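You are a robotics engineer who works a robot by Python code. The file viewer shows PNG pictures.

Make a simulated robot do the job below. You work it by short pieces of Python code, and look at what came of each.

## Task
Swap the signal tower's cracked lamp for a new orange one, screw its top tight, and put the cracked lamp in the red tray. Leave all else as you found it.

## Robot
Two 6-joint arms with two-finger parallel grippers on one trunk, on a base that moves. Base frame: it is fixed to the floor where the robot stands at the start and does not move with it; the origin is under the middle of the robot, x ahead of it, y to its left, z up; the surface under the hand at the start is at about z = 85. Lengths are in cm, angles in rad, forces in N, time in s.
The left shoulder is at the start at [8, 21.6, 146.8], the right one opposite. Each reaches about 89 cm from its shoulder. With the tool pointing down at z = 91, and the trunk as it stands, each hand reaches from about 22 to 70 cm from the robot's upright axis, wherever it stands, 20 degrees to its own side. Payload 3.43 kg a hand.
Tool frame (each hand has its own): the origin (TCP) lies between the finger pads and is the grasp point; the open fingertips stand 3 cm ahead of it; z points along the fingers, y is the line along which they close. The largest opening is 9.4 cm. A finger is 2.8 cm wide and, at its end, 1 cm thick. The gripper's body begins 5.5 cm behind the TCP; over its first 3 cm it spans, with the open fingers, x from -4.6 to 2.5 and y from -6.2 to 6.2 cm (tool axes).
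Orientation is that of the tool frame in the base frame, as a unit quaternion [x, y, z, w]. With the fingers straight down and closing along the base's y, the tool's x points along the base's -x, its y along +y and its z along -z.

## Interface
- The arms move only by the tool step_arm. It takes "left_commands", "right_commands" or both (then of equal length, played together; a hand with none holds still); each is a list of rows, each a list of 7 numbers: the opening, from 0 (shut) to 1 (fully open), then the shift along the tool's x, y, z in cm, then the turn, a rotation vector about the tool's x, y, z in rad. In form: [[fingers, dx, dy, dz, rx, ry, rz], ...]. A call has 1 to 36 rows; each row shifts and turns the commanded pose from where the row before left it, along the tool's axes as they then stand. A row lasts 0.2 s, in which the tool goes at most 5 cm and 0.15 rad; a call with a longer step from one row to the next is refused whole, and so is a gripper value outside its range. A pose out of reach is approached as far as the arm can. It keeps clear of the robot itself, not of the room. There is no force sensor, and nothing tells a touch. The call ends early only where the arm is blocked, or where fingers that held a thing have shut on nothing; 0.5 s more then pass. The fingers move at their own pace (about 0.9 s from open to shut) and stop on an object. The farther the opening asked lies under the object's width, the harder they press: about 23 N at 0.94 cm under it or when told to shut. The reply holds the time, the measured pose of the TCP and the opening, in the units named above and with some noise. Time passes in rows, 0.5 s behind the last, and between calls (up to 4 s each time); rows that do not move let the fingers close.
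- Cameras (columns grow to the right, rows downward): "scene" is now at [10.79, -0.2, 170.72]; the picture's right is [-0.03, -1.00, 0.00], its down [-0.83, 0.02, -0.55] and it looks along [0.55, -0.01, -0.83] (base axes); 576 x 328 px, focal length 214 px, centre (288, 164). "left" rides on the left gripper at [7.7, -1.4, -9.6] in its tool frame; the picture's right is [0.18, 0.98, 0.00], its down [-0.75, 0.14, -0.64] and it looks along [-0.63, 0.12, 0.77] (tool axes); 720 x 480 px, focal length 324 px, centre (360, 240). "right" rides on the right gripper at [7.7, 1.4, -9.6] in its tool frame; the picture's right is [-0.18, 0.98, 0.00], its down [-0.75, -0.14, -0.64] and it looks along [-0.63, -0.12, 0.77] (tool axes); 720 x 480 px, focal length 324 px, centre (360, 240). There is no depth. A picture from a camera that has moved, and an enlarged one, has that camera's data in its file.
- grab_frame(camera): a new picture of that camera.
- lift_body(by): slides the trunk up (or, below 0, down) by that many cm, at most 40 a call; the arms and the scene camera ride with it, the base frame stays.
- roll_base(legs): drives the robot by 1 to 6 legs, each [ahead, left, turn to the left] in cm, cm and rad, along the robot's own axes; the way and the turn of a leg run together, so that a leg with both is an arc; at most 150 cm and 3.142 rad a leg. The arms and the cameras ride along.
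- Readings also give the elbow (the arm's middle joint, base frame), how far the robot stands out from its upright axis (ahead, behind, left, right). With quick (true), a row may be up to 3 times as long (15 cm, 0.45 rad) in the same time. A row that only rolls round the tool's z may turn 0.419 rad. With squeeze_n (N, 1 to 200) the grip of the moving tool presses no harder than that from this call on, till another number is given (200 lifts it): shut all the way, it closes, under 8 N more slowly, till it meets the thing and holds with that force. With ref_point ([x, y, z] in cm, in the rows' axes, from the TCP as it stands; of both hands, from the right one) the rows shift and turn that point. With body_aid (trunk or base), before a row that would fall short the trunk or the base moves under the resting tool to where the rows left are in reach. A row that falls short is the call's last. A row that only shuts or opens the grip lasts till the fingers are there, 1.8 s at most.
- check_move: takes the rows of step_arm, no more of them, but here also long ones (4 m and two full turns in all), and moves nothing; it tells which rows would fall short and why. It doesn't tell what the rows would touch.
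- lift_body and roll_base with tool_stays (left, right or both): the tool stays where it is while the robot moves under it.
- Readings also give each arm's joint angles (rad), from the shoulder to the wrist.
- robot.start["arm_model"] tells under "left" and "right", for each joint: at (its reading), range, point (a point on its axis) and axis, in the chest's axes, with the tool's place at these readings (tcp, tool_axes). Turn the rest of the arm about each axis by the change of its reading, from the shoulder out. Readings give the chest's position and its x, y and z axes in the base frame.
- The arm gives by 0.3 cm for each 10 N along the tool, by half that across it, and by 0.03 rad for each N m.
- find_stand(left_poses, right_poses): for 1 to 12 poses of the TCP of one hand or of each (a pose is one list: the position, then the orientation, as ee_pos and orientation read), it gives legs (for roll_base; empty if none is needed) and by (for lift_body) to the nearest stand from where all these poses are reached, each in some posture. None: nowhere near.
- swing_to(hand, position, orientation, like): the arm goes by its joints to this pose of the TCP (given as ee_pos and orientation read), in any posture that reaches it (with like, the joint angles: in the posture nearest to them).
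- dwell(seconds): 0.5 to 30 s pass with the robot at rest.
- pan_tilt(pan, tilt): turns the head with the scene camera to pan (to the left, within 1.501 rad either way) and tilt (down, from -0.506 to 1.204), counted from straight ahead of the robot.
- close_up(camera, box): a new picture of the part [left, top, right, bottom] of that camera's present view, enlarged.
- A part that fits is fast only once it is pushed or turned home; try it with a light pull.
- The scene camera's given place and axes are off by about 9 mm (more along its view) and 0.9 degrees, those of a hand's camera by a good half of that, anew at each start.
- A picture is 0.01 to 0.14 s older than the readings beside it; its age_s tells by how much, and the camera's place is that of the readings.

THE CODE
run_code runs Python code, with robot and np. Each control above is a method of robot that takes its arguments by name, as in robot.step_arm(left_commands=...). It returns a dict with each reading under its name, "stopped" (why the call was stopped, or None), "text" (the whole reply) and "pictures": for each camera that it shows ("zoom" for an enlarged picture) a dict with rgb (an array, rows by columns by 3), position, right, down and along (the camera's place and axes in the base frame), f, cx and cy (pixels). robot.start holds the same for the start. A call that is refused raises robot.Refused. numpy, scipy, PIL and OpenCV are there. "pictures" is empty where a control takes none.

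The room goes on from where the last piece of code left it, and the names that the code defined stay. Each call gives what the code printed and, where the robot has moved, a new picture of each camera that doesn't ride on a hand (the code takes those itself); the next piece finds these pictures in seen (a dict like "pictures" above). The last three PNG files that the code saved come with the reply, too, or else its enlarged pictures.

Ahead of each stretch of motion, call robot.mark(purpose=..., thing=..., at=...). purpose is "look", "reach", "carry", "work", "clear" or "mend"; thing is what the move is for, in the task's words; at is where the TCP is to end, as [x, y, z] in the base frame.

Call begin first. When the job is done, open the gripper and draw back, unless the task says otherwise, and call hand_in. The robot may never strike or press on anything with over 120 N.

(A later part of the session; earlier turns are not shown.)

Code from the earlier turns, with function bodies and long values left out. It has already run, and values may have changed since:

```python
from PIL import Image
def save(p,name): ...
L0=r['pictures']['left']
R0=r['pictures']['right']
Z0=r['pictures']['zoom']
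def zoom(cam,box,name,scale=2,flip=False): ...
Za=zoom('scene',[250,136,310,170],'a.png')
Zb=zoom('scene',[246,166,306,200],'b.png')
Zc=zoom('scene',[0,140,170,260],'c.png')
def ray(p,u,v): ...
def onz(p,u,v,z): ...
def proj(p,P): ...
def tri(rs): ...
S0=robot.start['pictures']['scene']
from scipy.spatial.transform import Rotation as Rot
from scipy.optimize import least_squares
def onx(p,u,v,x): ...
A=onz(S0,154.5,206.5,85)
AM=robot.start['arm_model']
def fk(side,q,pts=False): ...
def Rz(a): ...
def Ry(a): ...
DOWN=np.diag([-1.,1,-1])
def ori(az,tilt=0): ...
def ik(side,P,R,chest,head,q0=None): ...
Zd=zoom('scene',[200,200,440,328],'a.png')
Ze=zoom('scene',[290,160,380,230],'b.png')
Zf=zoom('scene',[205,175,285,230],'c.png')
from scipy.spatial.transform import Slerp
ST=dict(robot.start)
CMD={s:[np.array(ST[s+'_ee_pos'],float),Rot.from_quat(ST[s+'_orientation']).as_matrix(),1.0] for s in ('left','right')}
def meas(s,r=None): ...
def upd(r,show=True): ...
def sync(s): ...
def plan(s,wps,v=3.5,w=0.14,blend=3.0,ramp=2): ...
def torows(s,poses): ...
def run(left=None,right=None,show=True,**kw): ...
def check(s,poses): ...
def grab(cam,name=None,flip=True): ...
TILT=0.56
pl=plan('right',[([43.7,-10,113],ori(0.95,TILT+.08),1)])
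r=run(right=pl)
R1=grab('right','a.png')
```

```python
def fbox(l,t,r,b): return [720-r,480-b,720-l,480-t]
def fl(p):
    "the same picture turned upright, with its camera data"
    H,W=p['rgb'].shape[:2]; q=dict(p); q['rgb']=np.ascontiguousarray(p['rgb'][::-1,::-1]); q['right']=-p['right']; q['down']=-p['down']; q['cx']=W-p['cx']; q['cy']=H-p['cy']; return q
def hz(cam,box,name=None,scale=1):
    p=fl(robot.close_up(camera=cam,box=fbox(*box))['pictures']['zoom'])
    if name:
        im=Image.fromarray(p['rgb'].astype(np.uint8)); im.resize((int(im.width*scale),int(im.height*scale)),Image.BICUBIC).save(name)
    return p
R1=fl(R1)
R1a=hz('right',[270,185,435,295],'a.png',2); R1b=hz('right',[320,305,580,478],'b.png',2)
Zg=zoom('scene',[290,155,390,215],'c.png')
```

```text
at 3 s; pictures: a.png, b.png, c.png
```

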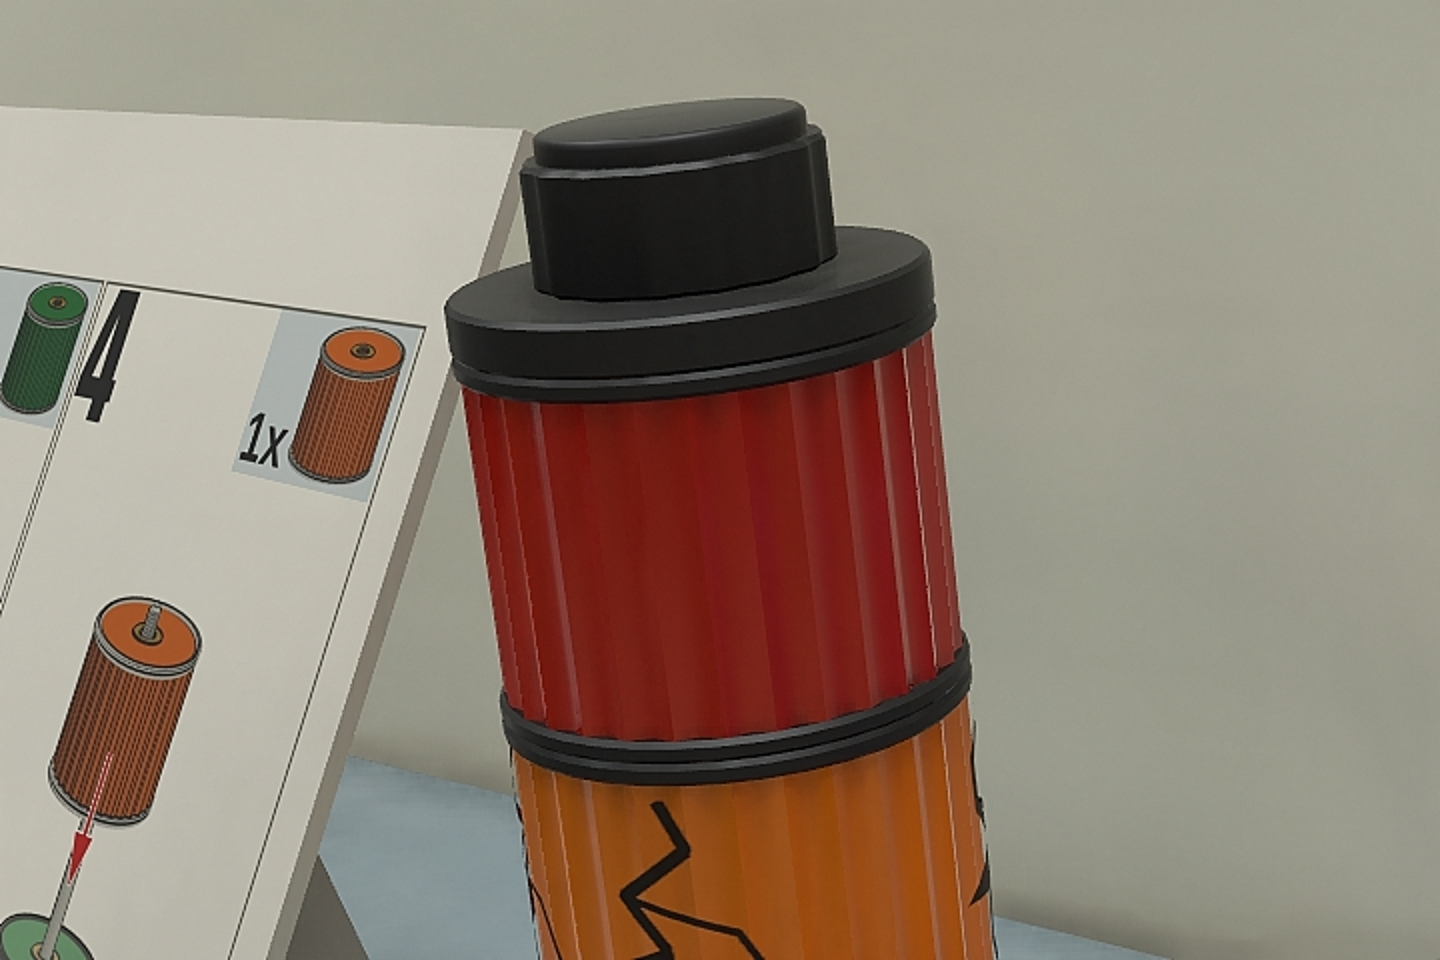

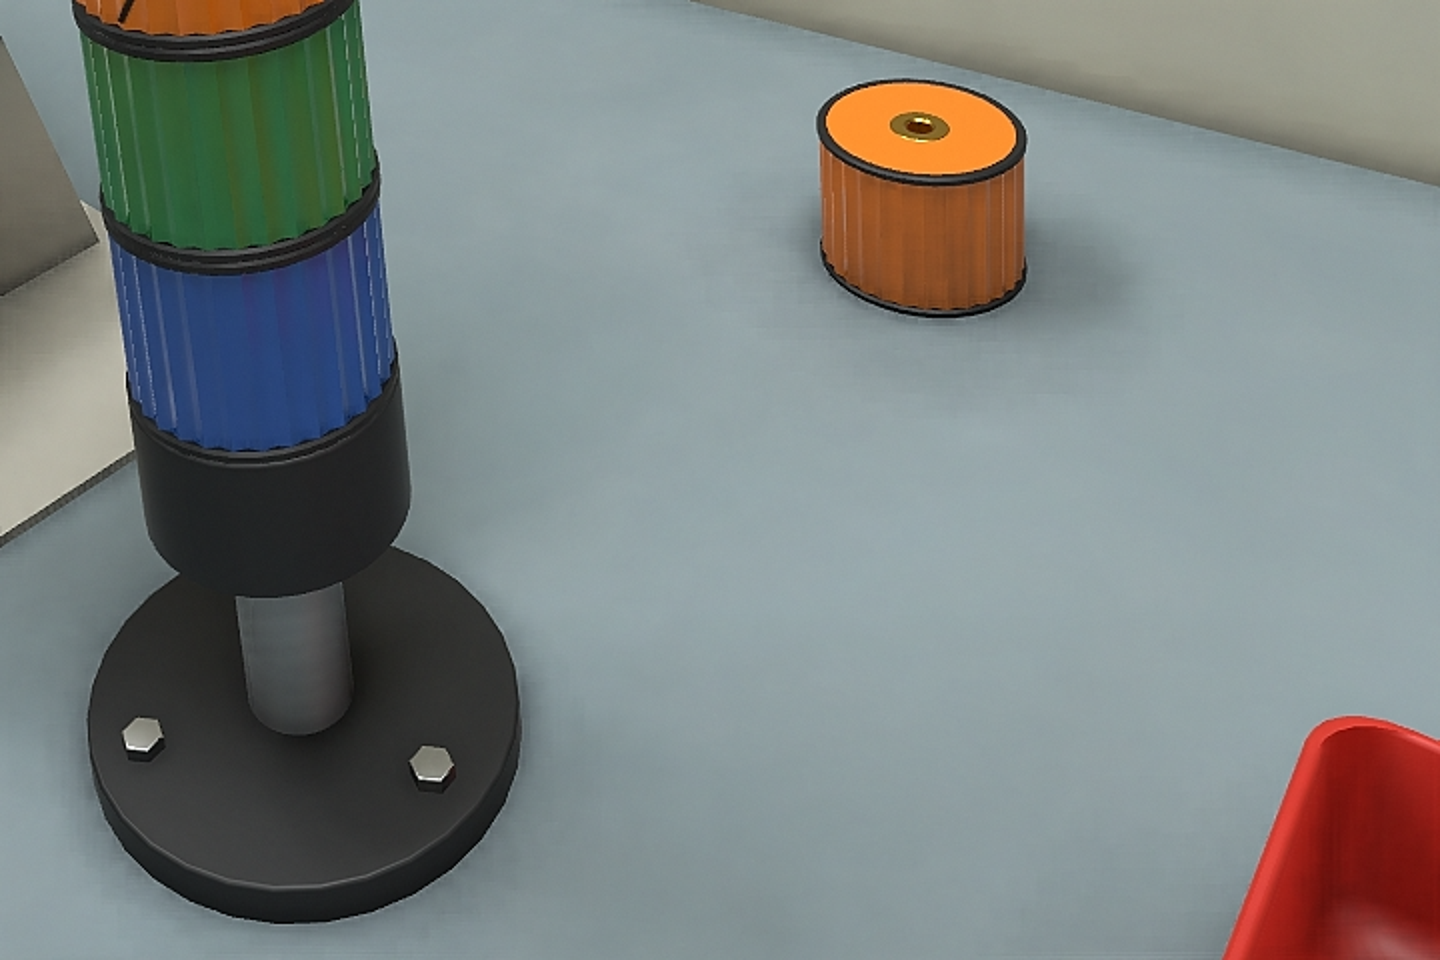

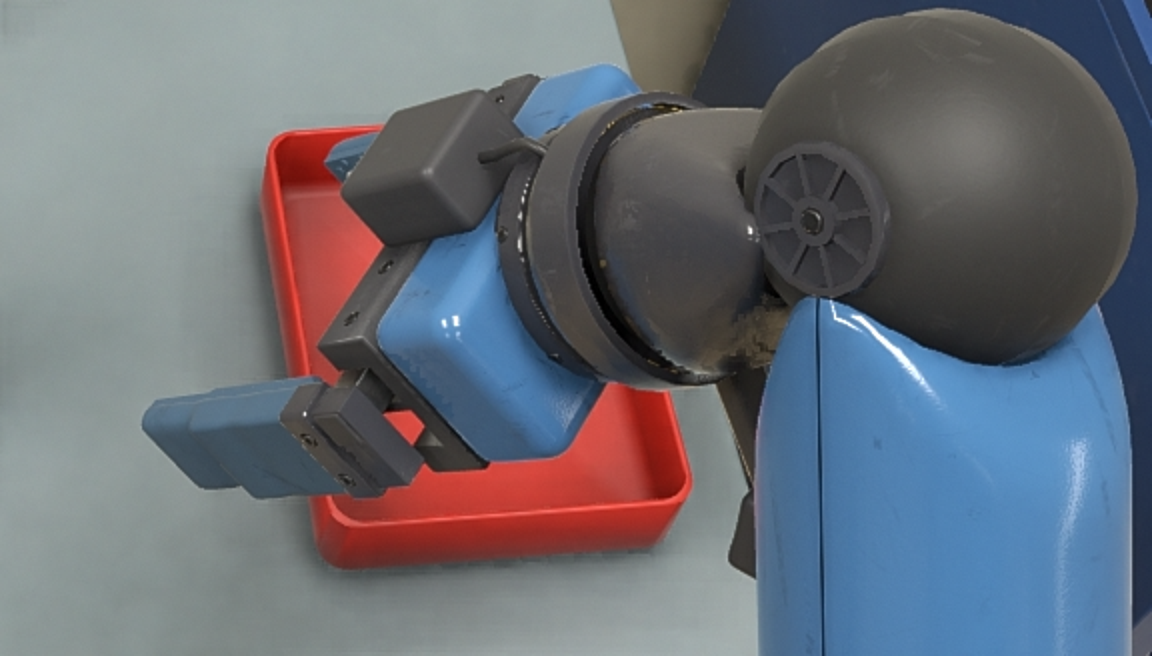

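```python
for p in (S0,Z0,Za,Zb,Zc,Zd,Ze,Zf,Zg): p['cam']='scene'; p['flip']=False
for p in (R1,R1a,R1b): p['cam']='right'; p['flip']=True
R0['cam']='right';R0['flip']=False;L0['cam']='left';L0['flip']=False
OBS={'b1':[(Zb,505/2,550/2),(R0,635,182),(R1b,142/2,735/2)],'b2':[(Zb,720/2,421/2),(R1b,432/2,764/2)],
 'new':[(Za,604/2,172/2),(R1b,920/2,126/2)],'cap':[(Za,423/2,303/2),(R1a,669/2,122/2)],
 'bt':[(R1a,524/2,129/2),(Z0,150,26)],'bb':[(L0,307,145),(R1,256,442)],'white':[(Zc,721/2,509/2),(R1,100.5,331.5)],
 'tl':[(S0,134.5,139.7),(R1,221.5,195)],'foot':[(Zb,575/2,437/2),(R1b,301/2,697/2)]}
for k,o in OBS.items(): print(k,*tri([ray(*x) for x in o]))
CE={c:np.zeros(6) for c in ('scene','left','right')}
def cor(p,e=None):
    e=CE[p['cam']] if e is None else e; sg=-1 if p['flip'] else 1
    M=np.stack([sg*p['right'],sg*p['down'],p['along']],1); M2=M@Rot.from_rotvec(e[3:]).as_matrix()
    q=dict(p); q['position']=p['position']+M@e[:3]; q['right']=sg*M2[:,0]; q['down']=sg*M2[:,1]; q['along']=M2[:,2]; return q
Pr,Rr=meas('right'); Pl,Rl=meas('left')
print('tip pred scene',proj(Zg,Pr+Rr@[0,5.2,3])*2, 'left tip',proj(Zf,Pl+Rl@[0,-5.2,3])*2, proj(R1,Pl+Rl@[0,-5.7,3]),proj(R1,Pl+Rl@[0,4.7,3]))
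print('own tips',proj(R1,Pr+Rr@[0,4.7,3]),proj(R1,Pr+Rr@[0,-4.7,3]))
names=list(OBS)
def ba(extra=None):
    x0=np.r_[np.zeros(18),np.concatenate([tri([ray(*x) for x in OBS[k]])[0] for k in names])]
    def f(x):
        E={'scene':x[:6],'left':x[6:12],'right':x[12:18]}; X=dict(zip(names,x[18:].reshape(-1,3))); res=[]
        res+=list(x[:6]/[.5,.5,.7,.01,.01,.01])+list(x[6:12]/[.3,.3,.4,.006,.006,.006])+list(x[12:18]/[.3,.3,.4,.006,.006,.006])
        for k in names:
            for p,u,v in OBS[k]:
                res+=list((proj(cor(p,E[p['cam']]),X[k])-[u,v])/np.hypot(.8,p['f']*.0012))
        res+=list((X['cap']-X['foot'])[:2]/.05)+[(X['b1']-X['b2'])[2]/.02,(X['new']-X['white'])[2]/.02,(X['b1'][2]-X['foot'][2]-.3)/.1,(X['new'][2]-X['foot'][2]-3.4)/.2]
        if extra: res+=extra(E,X)
        return np.array(res)
    s=least_squares(f,x0); C=np.linalg.inv(s.jac.T@s.jac); sd=np.sqrt(np.diag(C))
    print('cost',s.cost); 
    for i,c in enumerate(('scene','left','right')): print(c,np.round(s.x[6*i:6*i+6],3).tolist())
    for i,k in enumerate(names): print(k,s.x[18+3*i:21+3*i],sd[18+3*i:21+3*i])
    return s.x
x=ba()
```

```text
b1 [51.86  5.27 87.21] [np.float64(1.2808509335851639), np.float64(0.6276574955476624), np.float64(0.6798431763735366)]
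b2 [54.67  0.45 87.08] [np.float64(0.9609057604233627), np.float64(0.9609057604233383)]
new [75.19  0.77 91.  ] [np.float64(0.7932704754472532), np.float64(0.7932704754472452)]
cap [ 54.87   3.83 112.63] [np.float64(0.5400417158585011), np.float64(0.5400417158585142)]
bt [ 59.7   12.47 111.65] [np.float64(0.583354875869389), np.float64(0.5833548758693746)]
bb [46.   13.79 85.97] [np.float64(0.1234932141088489), np.float64(0.12349321410887212)]
white [35.95 58.27 89.29] [np.float64(0.9775689578564096), np.float64(0.9775689578564176)]
tl [ 62.4   53.5  111.72] [np.float64(0.6553302238550548), np.float64(0.6553302238550491)]
foot [54.62  3.82 86.5 ] [np.float64(0.9398492188285422), np.float64(0.9398492188285522)]
tip pred scene [167.68 390.26] left tip [664.73 334.53] [212.19 385.23] [180.13 348.28]
own tips [251.25 306.38] [455.38 273.57]
cost 4.902387692424258
scene [-0.154, -0.014, 0.32, 0.021, -0.003, 0.002]
left [-0.017, 0.226, 0.111, -0.002, -0.0, -0.0]
right [-0.168, -0.096, 0.316, 0.003, 0.0, 0.002]
b1 [53.3   6.03 86.07] [0.31 0.38 0.62]
b2 [56.5   1.09 86.07] [0.36 0.33 0.62]
new [78.69  1.7  89.26] [0.7  0.39 0.63]
cap [ 56.26   4.45 112.51] [0.33 0.36 0.31]
bt [ 61.19  13.25 111.52] [0.4  0.46 0.34]
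bb [46.26 13.8  85.87] [0.22 0.32 0.41]
white [37.05 58.7  89.27] [0.33 1.06 0.63]
tl [ 63.75  54.64 111.69] [0.6  1.09 0.5 ]
foot [56.26  4.44 85.75] [0.34 0.36 0.61]
at 3 s; pictures: none, as the robot has not moved
```

```python
chest=np.array([0.1,0,146.8])
for s in ('left','right'):
    for h in (.25,.55): 
        q,e,pts=ik(s,CMD[s][0],CMD[s][1],chest,h,ST[s+'_joint angles']); print(s,h,q,round(e,2),pts[3])
robot.mark(purpose='reach',thing="signal tower's top",at=[56.2,4.4,114.2])
r=robot.roll_base(legs=[[0,0,0.55]],tool_stays='both'); upd(r); print(r['text'])
R2=fl(grab('right','a.png')); R2['cam']='right';R2['flip']=True
```

```text
left 0.25 [-0.39  0.17  0.    1.79  0.   -1.96  0.14] 0.0 [ 12.16  21.53 111.72]
left 0.55 [-0.66  0.35  0.    1.54  0.   -1.89  0.11] 0.0 [ 11.49  20.79 114.07]
right 0.25 [ 0.29 -0.16  0.    2.49  0.55 -1.89 -0.7 ] 0.0 [ 10.87 -18.82 110.46]
right 0.55 [ 0.86 -0.28  0.    2.57  0.67 -1.97 -0.89] 0.71 [ 12.   -12.25 110.97]
t 6.3 stopped None chest [0.13, -0.04, 146.81]
  left [42.76 17.34 99.94] dP [0.13 0.02 0.02] dR [0.0, 0.006, 0.002] w 9.39 q [-0.52  0.26  0.    1.67  0.   -1.93  0.13]
  right [ 43.74  -9.92 112.98] dP [ 0.04  0.08 -0.02] dR [0.001, -0.0, -0.002] w 9.41 q [ 0.54 -0.23  0.    2.55  0.6  -1.92 -0.77]
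time: 6.3
left_ee_pos: [42.76, 17.34, 99.94]
left_orientation: [0.0, 1.0, 0.0, -0.003]
left_width: 9.39
left_joint angles: [-0.52, 0.262, 0.0, 1.669, 0.002, -1.932, 0.127]
left_elbow: [11.75, 21.01, 112.31]
right_ee_pos: [43.74, -9.92, 112.98]
right_orientation: [-0.433, 0.844, 0.144, 0.28]
right_width: 9.41
right_joint angles: [0.536, -0.23, 0.0, 2.546, 0.599, -1.918, -0.766]
right_elbow: [10.78, -15.97, 110.71]
trunk travel left (down, up): [-80.0, 4.0]
robot x, y, heading: [0.14, 0.05, 0.393]
stands out: [51.4, 37.8, 36.2, 38.1]
chest position: [0.13, -0.04, 146.81]
chest axes: [[0.9234, 0.384, -0.0002], [-0.384, 0.9234, 0.0], [0.0001, 0.0, 1.0]]
head pan, tilt: [-0.026, 0.986]
cut short: leg 1
at 6 s; pictures: scene, a.png
```

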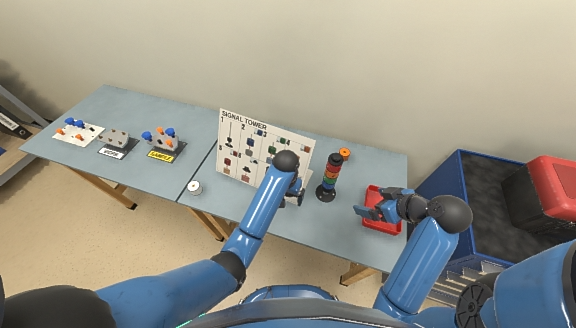

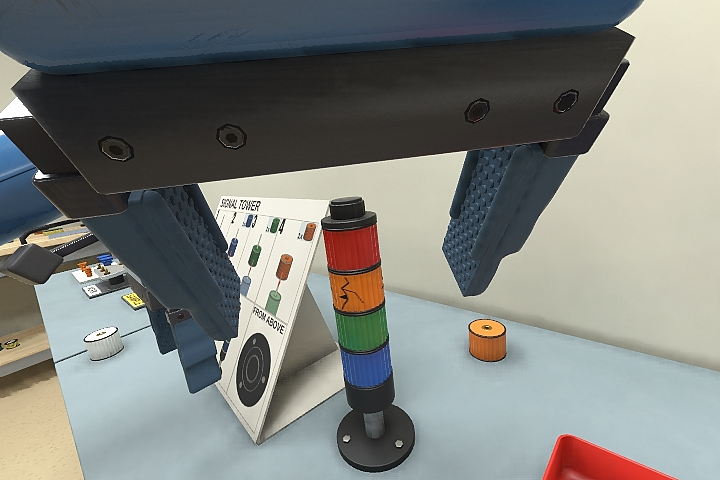

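```python
def tag(p,cam): p['cam']=cam; p['flip']=cam!='scene'; return p
Zh=tag(zoom('scene',[290,140,410,240],'b.png'),'scene')
r=robot.roll_base(legs=[[0,0,0.16]],tool_stays='left'); upd(r,False); sync('left'); sync('right'); print(r['text'])
R3=tag(fl(grab('right','a.png')),'right')
Zi=tag(zoom('scene',[305,145,385,215],'c.png'),'scene')
```

```text
time: 8.1
left_ee_pos: [42.77, 17.34, 99.94]
left_orientation: [-0.002, 1.0, -0.002, -0.001]
left_width: 9.39
left_joint angles: [-0.661, 0.36, 0.0, 1.524, 0.002, -1.888, 0.11]
left_elbow: [11.45, 20.68, 114.02]
right_ee_pos: [44.81, -2.71, 113.15]
right_orientation: [-0.5, 0.807, 0.165, 0.267]
right_width: 9.41
right_joint angles: [0.534, -0.23, 0.0, 2.546, 0.597, -1.918, -0.766]
right_elbow: [13.64, -14.32, 110.66]
trunk travel left (down, up): [-80.0, 4.0]
robot x, y, heading: [0.26, -0.23, 0.557]
stands out: [50.9, 39.3, 36.6, 38.1]
chest position: [0.14, -0.02, 146.81]
chest axes: [[0.8503, 0.5263, -0.0002], [-0.5263, 0.8503, 0.0], [0.0002, 0.0001, 1.0]]
head pan, tilt: [-0.026, 0.986]
at 8 s; pictures: scene, b.png, a.png, c.png
```

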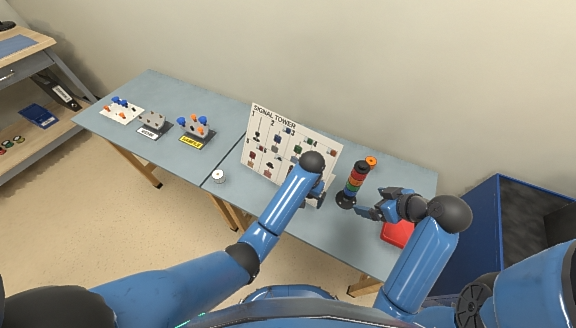

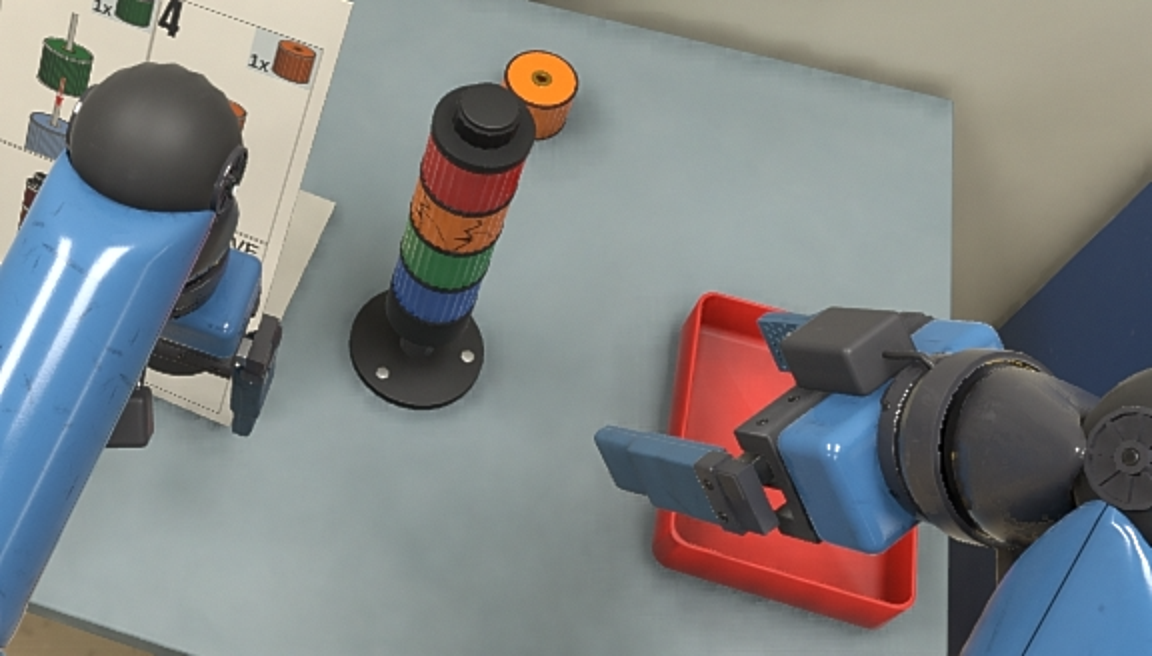

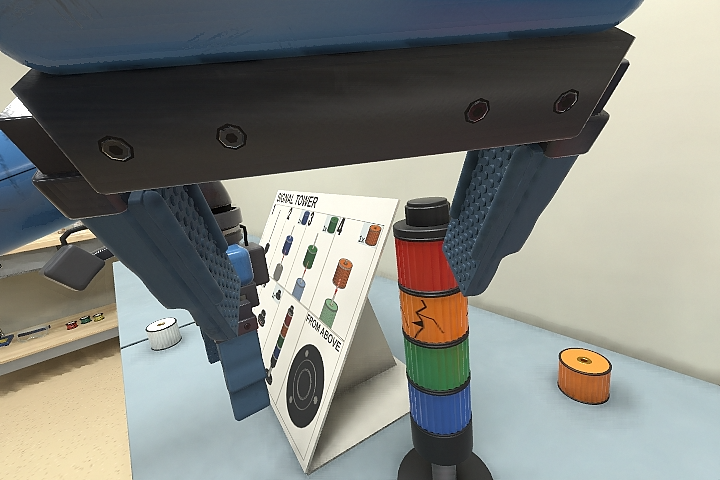

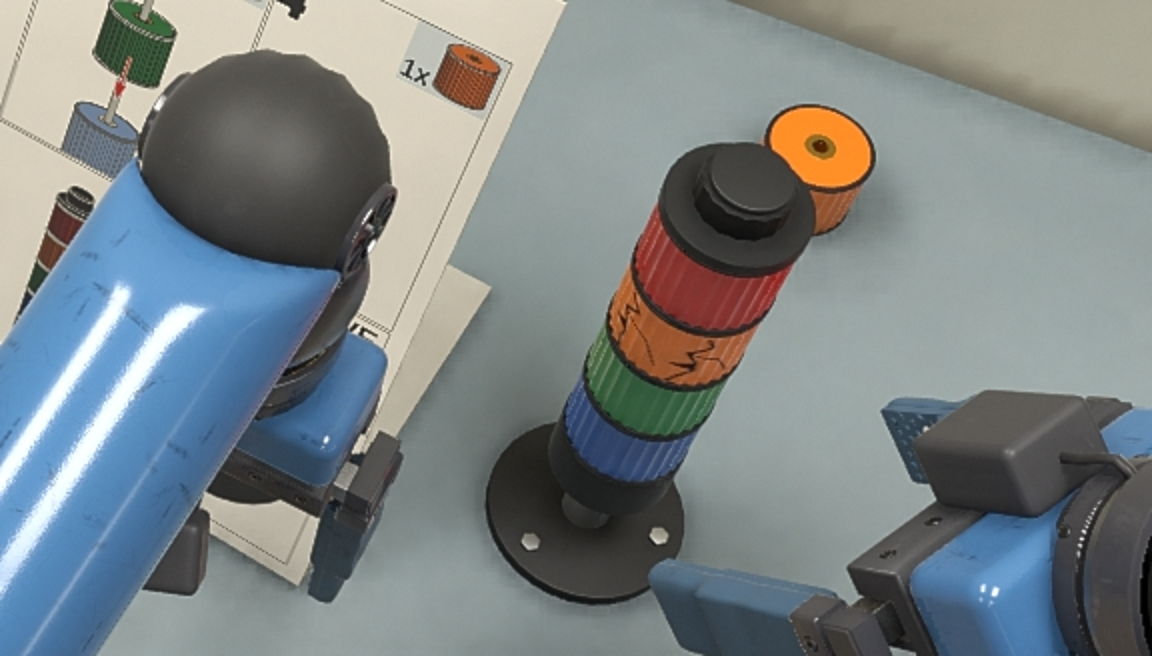

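```python
def onplane(p,u,v,P0,n):
    o,d=ray(p,u,v); return o+d*((P0-o)@n)/(d@n)
CE['scene']=x[:6];CE['left']=x[6:12];CE['right']=x[12:18]
for u,v in [(342,192),(390,243),(470,225),(432,173)]: print(Rr.T@(onplane(cor(Zg),u/2,v/2,Pr+Rr@[0,2.1,0],Rr[:,1])-Pr))
for u,v in [(395,107),(480,92),(520,135)]: print(Rr.T@(onplane(cor(Zg),u/2,v/2,Pr+Rr@[0,-2.1,0],Rr[:,1])-Pr))
print('finger outline'); 
for u,v in [(142,425),(157,403),(200,488),(185,400),(240,487),(255,497),(283,415)]: print(Rr.T@(onplane(cor(Zg),u/2,v/2,Pr+Rr@[0,5.6,0],Rr[:,1])-Pr))
R3a=tag(hz('right',[350,185,500,285],'a.png',2),'right'); R3b=tag(hz('right',[180,290,420,478],'b.png',2),'right'); R3c=tag(hz('right',[525,335,645,415],'c.png',1),'right')
```

```text
[-4.89  2.1  -6.97]
[-3.05  2.1  -7.03]
[ -3.1    2.1  -10.11]
[ -4.82   2.1  -10.37]
[-4.24 -2.1  -5.19]
[-3.99 -2.1  -8.33]
[-2.43 -2.1  -8.4 ]
finger outline
[-1.14  5.6   3.31]
[-1.89  5.6   1.63]
[1.51 5.6  3.45]
[-1.87  5.6   0.26]
[1.57 5.6  1.54]
[2.  5.6 1.3]
[-0.94  5.6  -3.21]
at 8 s; pictures: a.png, b.png, c.png
```

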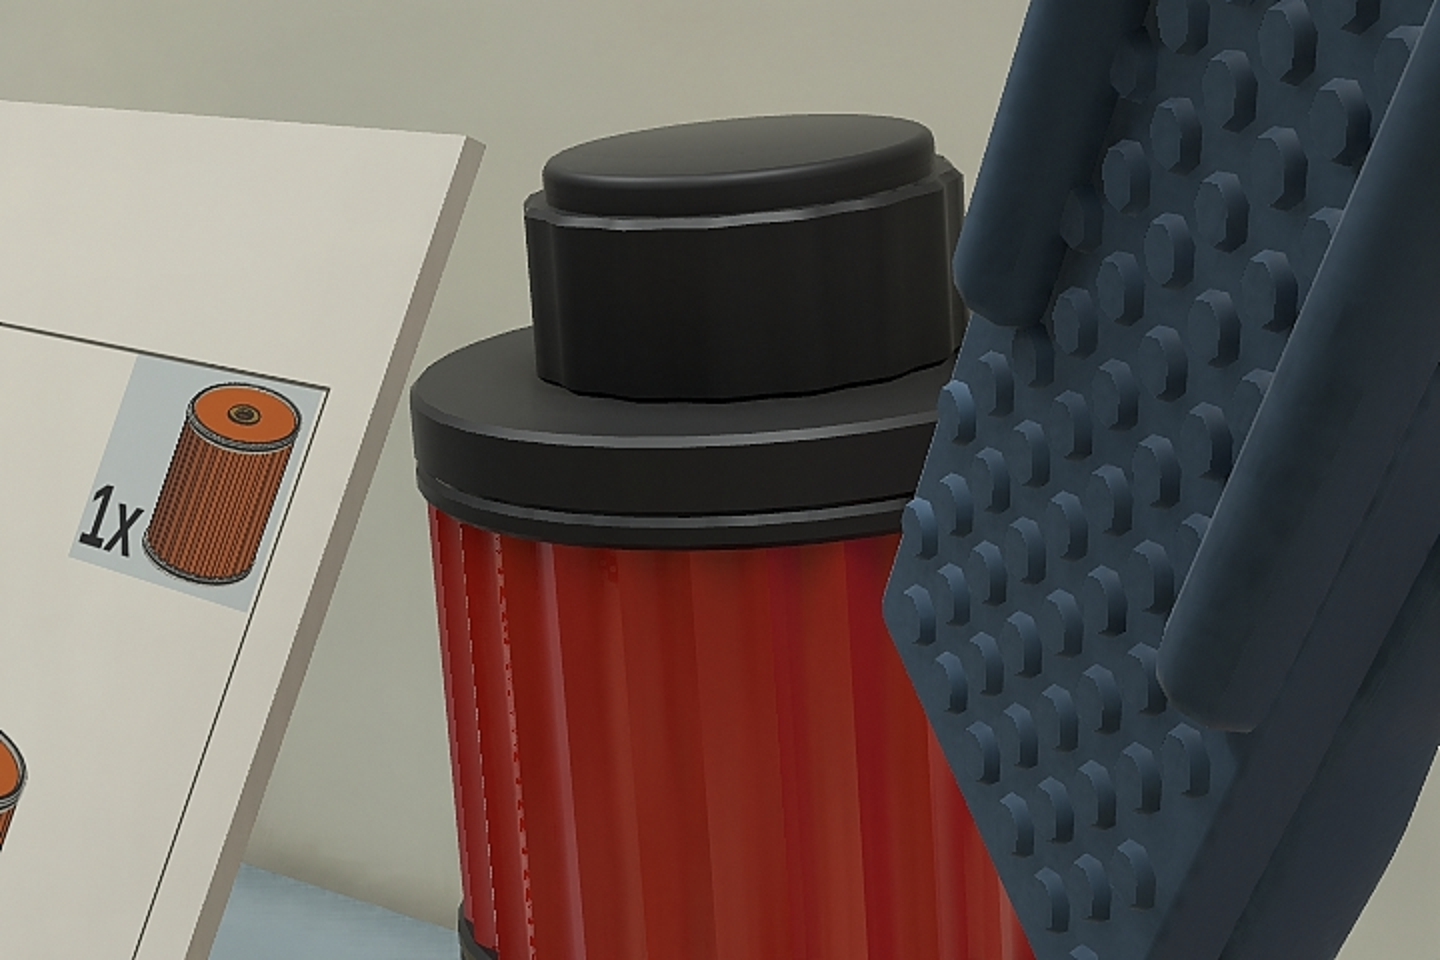

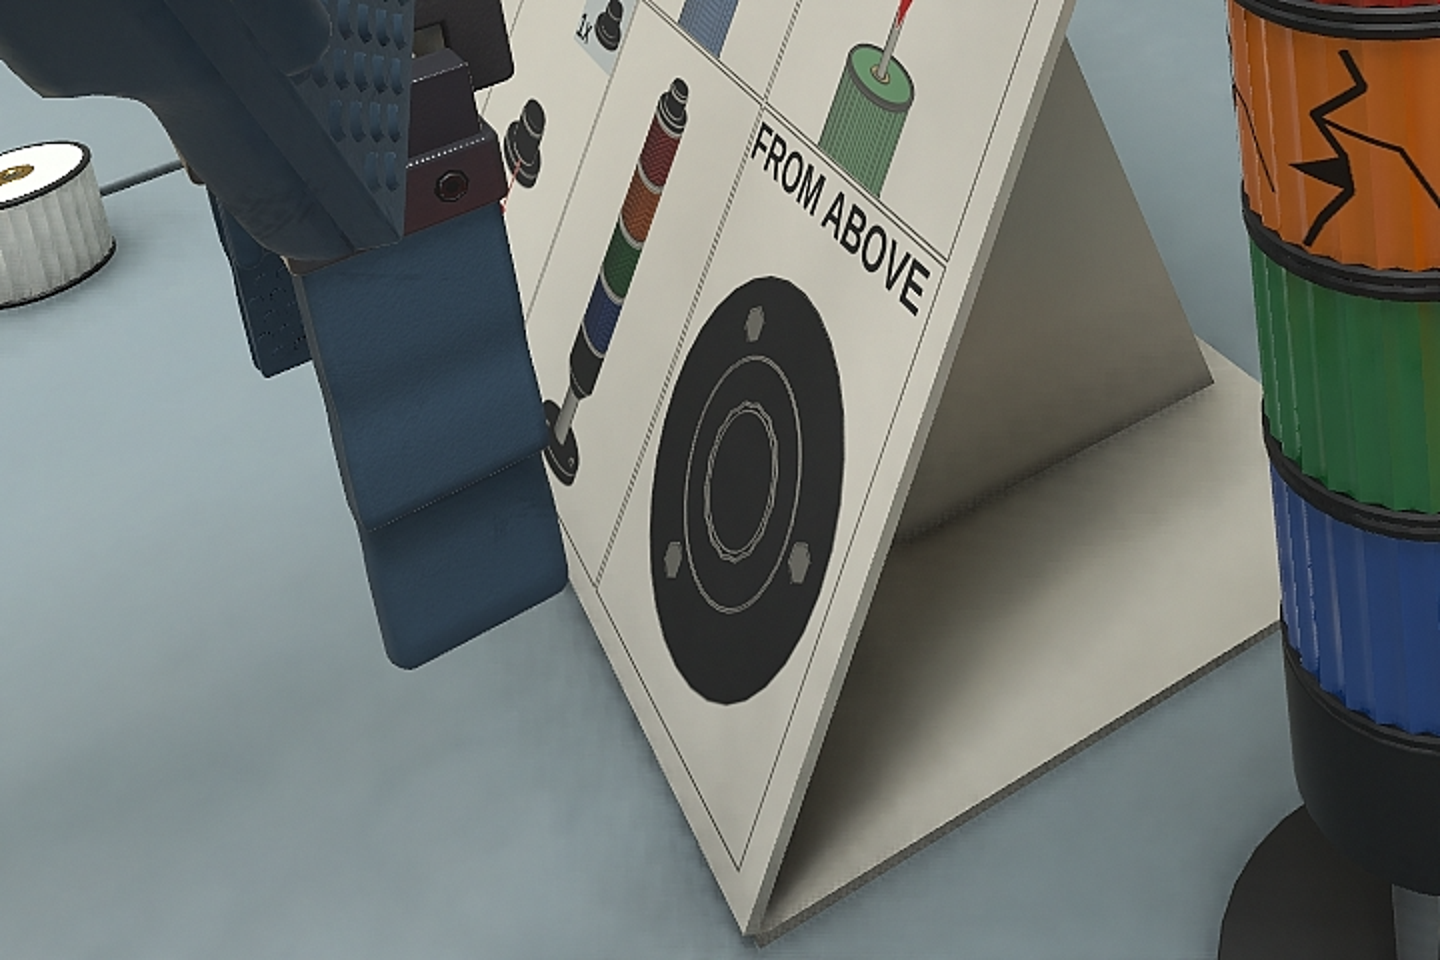

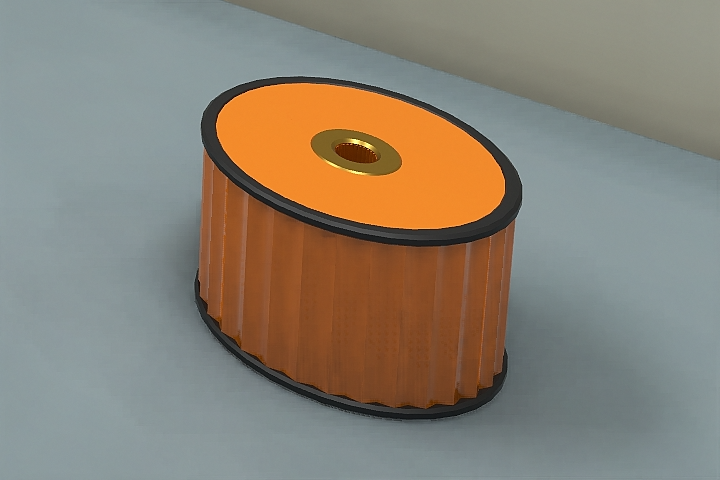

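```python
OBS['cap']+=[(R3a,740/2,148/2),(Zh,486/2,108/2),(Zi,752/2,178/2)]
OBS['bt']+=[(R3a,467/2,135/2)]
OBS['bb']+=[(R3b,746/2,935/2)]
OBS['new']+=[(R3c,356,152),(Zh,541.5/2,78.5/2),(Zi,820/2,146.5/2)]
OBS['white']+=[(R3b,9/2,175/2)]
OBS['b1']+=[(Zh,382/2,373/2),(Zi,531/2,541/2)];OBS['b2']+=[(Zh,467.5/2,356/2),(Zi,659/2,536/2)]
OBS['tl']+=[(R3,278.5,190)]
x=ba(); CE['scene']=x[:6];CE['left']=x[6:12];CE['right']=x[12:18]
X=dict(zip(names,x[18:].reshape(-1,3))); T=X['cap'].copy()
Pl,Rl=meas('left'); print('left tip pred',proj(cor(R3b),Pl+Rl@[1.4,-5.7,3])*2,proj(cor(R3b),Pl+Rl@[-1.4,-5.7,3])*2)
def lor(roll,tilt=0,d=-0.3): return Rz(d)@Ry(-tilt)@Rz(-d)@ori(roll)
pl=plan('left',[([46,14.5,113],lor(-1.6,.36),.9),([52.5,7.5,117.5],lor(-2.6,.2),.8),([T[0],T[1],117],lor(-3.12),.7)],w=.147)
print(len(pl)); check('left',pl)
pr=plan('right',[([47,-6.1,111.5],ori(.85,.66),1)],v=1.5,w=.08); check('right',pr)
chest=np.array(ST['chest position']); HEAD=0.554
q=ST['left_joint angles']
for P,R,g in pl:
    q,e,pts=ik('left',P,R,chest,HEAD,q); print(P,q,round(e,2))
```

```text
cost 7.673565025474826
scene [-0.043, 0.024, 0.08, 0.022, -0.004, 0.003]
left [0.092, 0.233, 0.146, -0.003, 0.001, -0.0]
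right [-0.166, -0.094, 0.279, 0.002, 0.0, 0.002]
b1 [53.35  6.08 86.04] [0.2  0.2  0.33]
b2 [56.55  1.12 86.04] [0.22 0.2  0.33]
new [78.79  1.75 89.24] [0.38 0.26 0.35]
cap [ 56.32   4.5  112.53] [0.21 0.21 0.24]
bt [ 61.23  13.31 111.56] [0.26 0.26 0.26]
bb [46.24 13.95 85.9 ] [0.19 0.28 0.36]
white [37.03 58.97 89.24] [0.27 0.44 0.35]
tl [ 63.9   54.9  111.73] [0.41 0.57 0.35]
foot [56.32  4.49 85.71] [0.21 0.21 0.33]
left tip pred [422.67 671.85] [593.45 582.37]
24
every row is in reach
right hand would fall short: row 5, 6 (row 5: the arm would meet the robot's body; short by 0.4 cm and 0.017 rad; no clear posture reaches the last pose from here; it does with the base 0.0 cm ahead and 10.0 to the left; it does with the tool turned by [0.14, 0.157, 0.157] rad about the base axes; with body_aid the robot looks for a place from which the rows are in reach)
[ 42.87  17.26 100.33] [-0.67  0.36  0.    1.54 -0.   -1.89  0.07] 0.0
[ 43.06  17.09 101.1 ] [-0.67  0.36  0.    1.57 -0.02 -1.89 -0.02] 0.0
[ 43.35  16.83 102.27] [-0.69  0.35  0.    1.6  -0.03 -1.9  -0.16] 0.0
[ 43.63  16.58 103.43] [-0.69  0.35  0.    1.64 -0.04 -1.9  -0.3 ] 0.0
[ 43.92  16.33 104.59] [-0.7   0.35  0.    1.68 -0.05 -1.9  -0.43] 0.0
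[ 44.21  16.08 105.75] [-0.71  0.35  0.    1.71 -0.05 -1.9  -0.57] 0.0
[ 44.5   15.82 106.92] [-0.71  0.35  0.    1.75 -0.05 -1.9  -0.71] 0.0
[ 44.78  15.57 108.08] [-0.71  0.36  0.    1.78 -0.04 -1.9  -0.85] 0.0
[ 45.07  15.32 109.24] [-0.71  0.36  0.    1.81 -0.02 -1.9  -0.99] 0.0
[ 45.36  15.06 110.4 ] [-0.7   0.37  0.    1.83 -0.   -1.9  -1.13] 0.0
[ 45.72  14.73 111.47] [-0.7   0.37  0.    1.85  0.02 -1.9  -1.26] 0.0
[ 46.17  14.28 112.41] [-0.7   0.39  0.    1.86  0.05 -1.9  -1.4 ] 0.0
[ 46.82  13.6  113.35] [-0.7   0.42  0.    1.83  0.06 -1.92 -1.53] 0.0
[ 47.66  12.72 114.14] [-0.72  0.47  0.    1.79  0.06 -1.94 -1.66] 0.0
[ 48.59  11.71 114.79] [-0.73  0.52  0.    1.73  0.06 -1.96 -1.79] 0.0
[ 49.52  10.7  115.44] [-0.75  0.57  0.    1.68  0.05 -1.97 -1.92] 0.0
[ 50.46   9.7  116.09] [-0.77  0.62  0.    1.61  0.04 -1.98 -2.05] 0.0
[ 51.4    8.71 116.67] [-0.79  0.66  0.    1.55  0.03 -1.99 -2.18] 0.0
[ 52.34   7.78 117.07] [-0.8   0.71  0.    1.48  0.01 -1.98 -2.32] 0.0
[ 53.32   6.9  117.27] [-0.81  0.77  0.    1.37  0.02 -1.99 -2.45] 0.0
[ 54.32   6.07 117.26] [-0.82  0.84  0.    1.25  0.02 -1.98 -2.57] 0.0
[ 55.32   5.29 117.13] [-0.83  0.91  0.    1.11  0.01 -1.96 -2.7 ] 0.0
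[ 55.98   4.76 117.04] [-0.84  0.96  0.    1.    0.   -1.94 -2.79] 0.0
[ 56.32   4.5  117.  ] [-0.84  0.99  0.    0.94  0.   -1.93 -2.83] 0.0
at 8 s; pictures: scene
```

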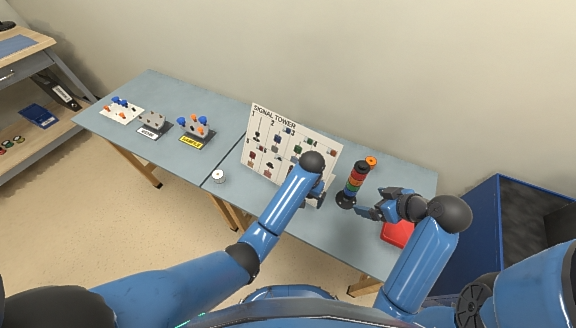

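```python
pr=plan('right',[([50,-8,112.2],ori(1.1,.66),1)],v=1.5,w=.08); c=check('right',pr)
if 'every row' in c['text']:
    robot.mark(purpose='reach',thing="signal tower's top",at=[float(T[0]),float(T[1]),114.2])
    r=run(left=pl,right=pr)
    R4=tag(fl(grab('right','a.png')),'right'); L1=tag(fl(grab('left','b.png')),'left')
```

```text
every row is in reach
t 13.5 stopped None chest [0.14, -0.04, 146.81]
  left [ 56.21   4.45 117.02] dP [-0.11 -0.05  0.02] dR [-0.0, 0.002, -0.002] w 6.54 q [-0.84  0.99  0.    0.93 -0.   -1.93 -2.83]
  right [ 49.86  -8.14 112.11] dP [-0.14 -0.14 -0.09] dR [0.006, -0.001, 0.003] w 9.41 q [ 0.75 -0.1   0.    2.38  0.7  -1.97 -0.92]
at 14 s; pictures: scene, a.png, b.png
```

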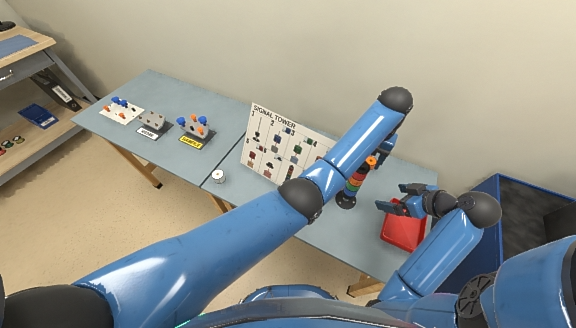

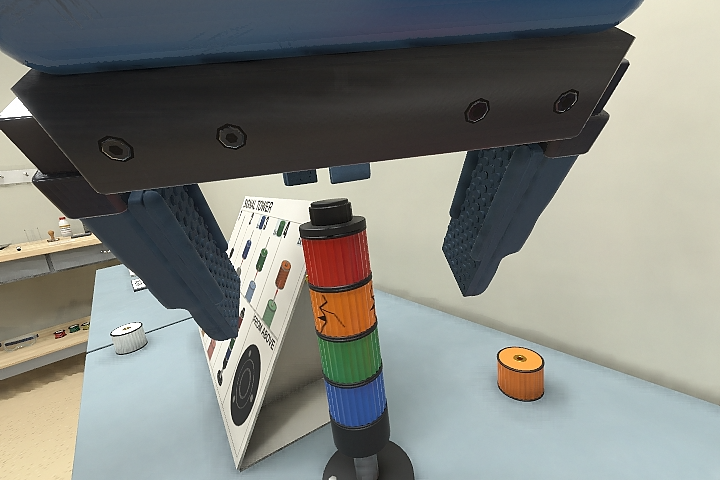

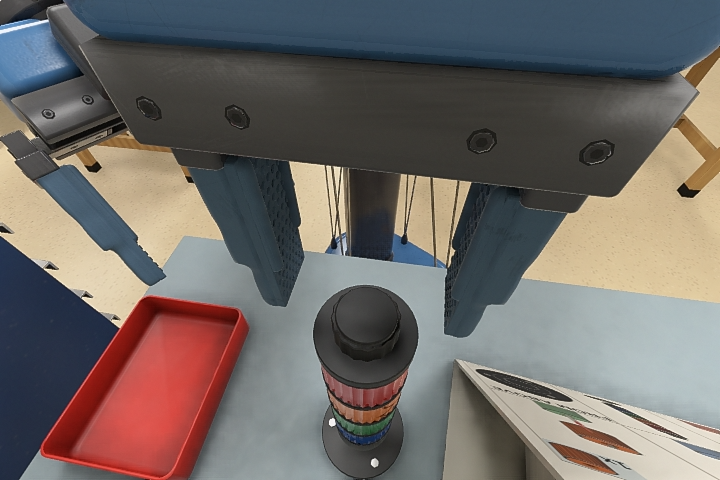

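```python
L1a=tag(hz('left',[240,235,495,405],'a.png',2),'left'); R4a=tag(hz('right',[265,155,400,245],'b.png',2),'right'); L1b=tag(hz('left',[300,400,420,480],'c.png',1),'left')
Pl,Rl=meas('left'); w=ST['left_width']/2
for sx in (1,-1):
  for sy in (1,-1):
    P=Pl+Rl@[1.4*sx,w*sy,3]; print(sx,sy,proj(L1a,P)*2,proj(cor(L1a),P)*2,proj(cor(R4a),P)*2,proj(cor(R4a),P+Rl@[0,sy,0])*2)
print(proj(L1a,T)*2,proj(cor(L1a),T)*2,proj(cor(R4a),T)*2)
P1=(Pl,Rl,w)
```

```text
1 1 [223.06 384.88] [232.06 423.93] [1104.78  260.76] [1197.67  254.47]
1 -1 [1079.3   535.63] [1098.76  578.9 ] [624.55 293.3 ] [566.08 297.26]
-1 1 [334.05 101.95] [343.45 134.41] [759.56 311.47] [846.29 306.62]
-1 -1 [1095.75  220.57] [1113.2   255.85] [318.01 336.13] [265.02 339.09]
[677.17 404.29] [689.86 440.25] [719.93 500.48]
at 14 s; pictures: a.png, b.png, c.png
```

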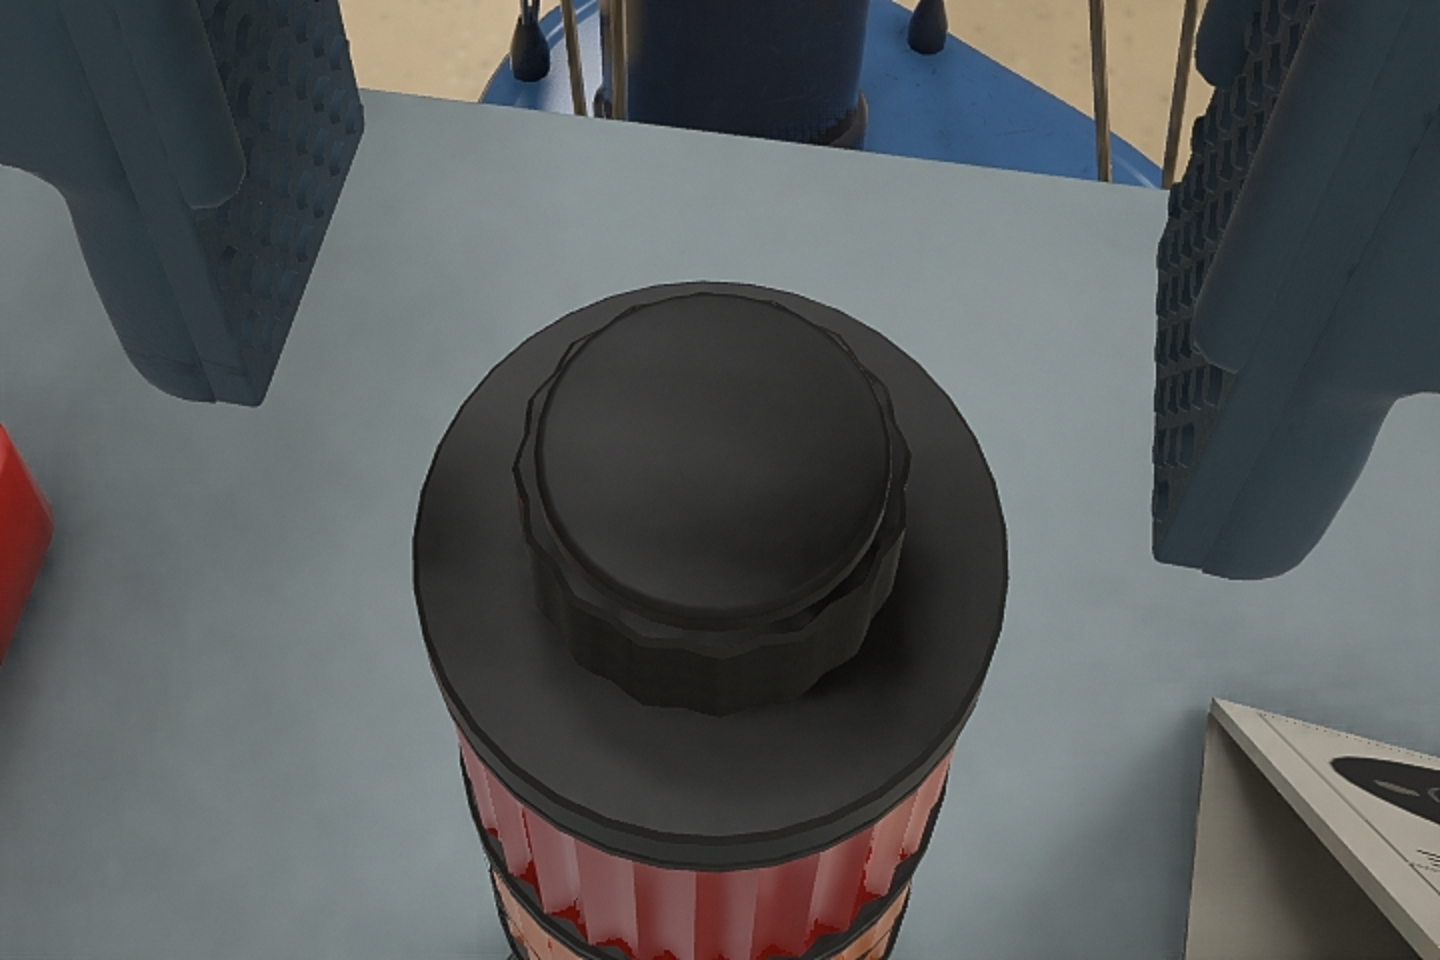

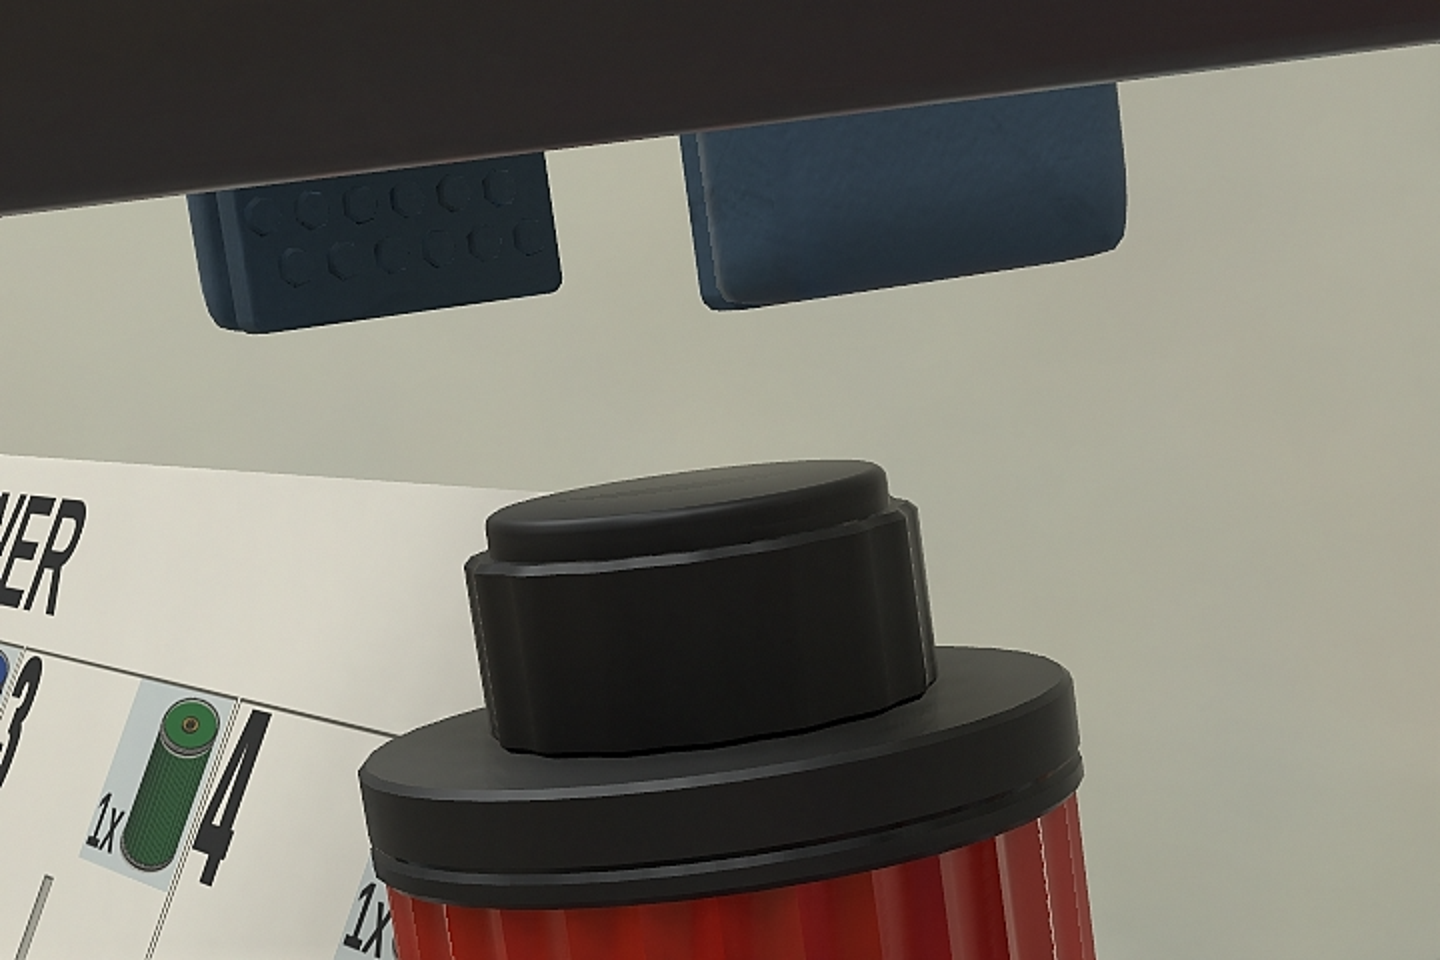

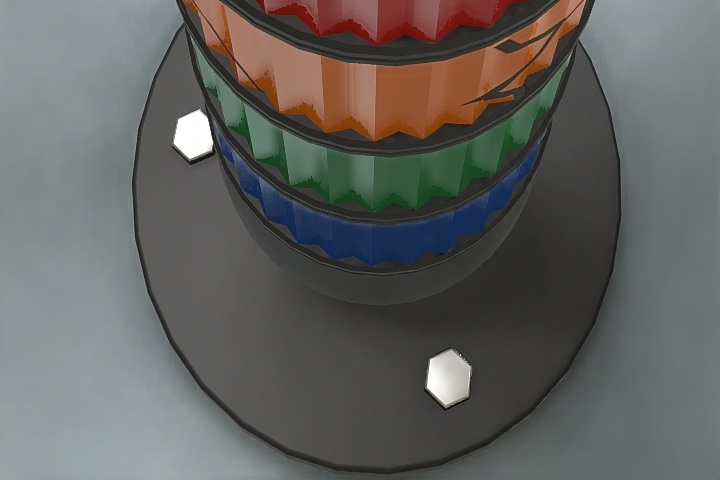

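```python
R4b=tag(hz('right',[190,265,310,345],'a.png',1),'right'); R4c=tag(hz('right',[410,225,530,305],'b.png',1),'right'); R4d=tag(hz('right',[460,335,580,415],'c.png',1),'right')
P4=meas('right')
```

```text
at 14 s; pictures: a.png, b.png, c.png
```

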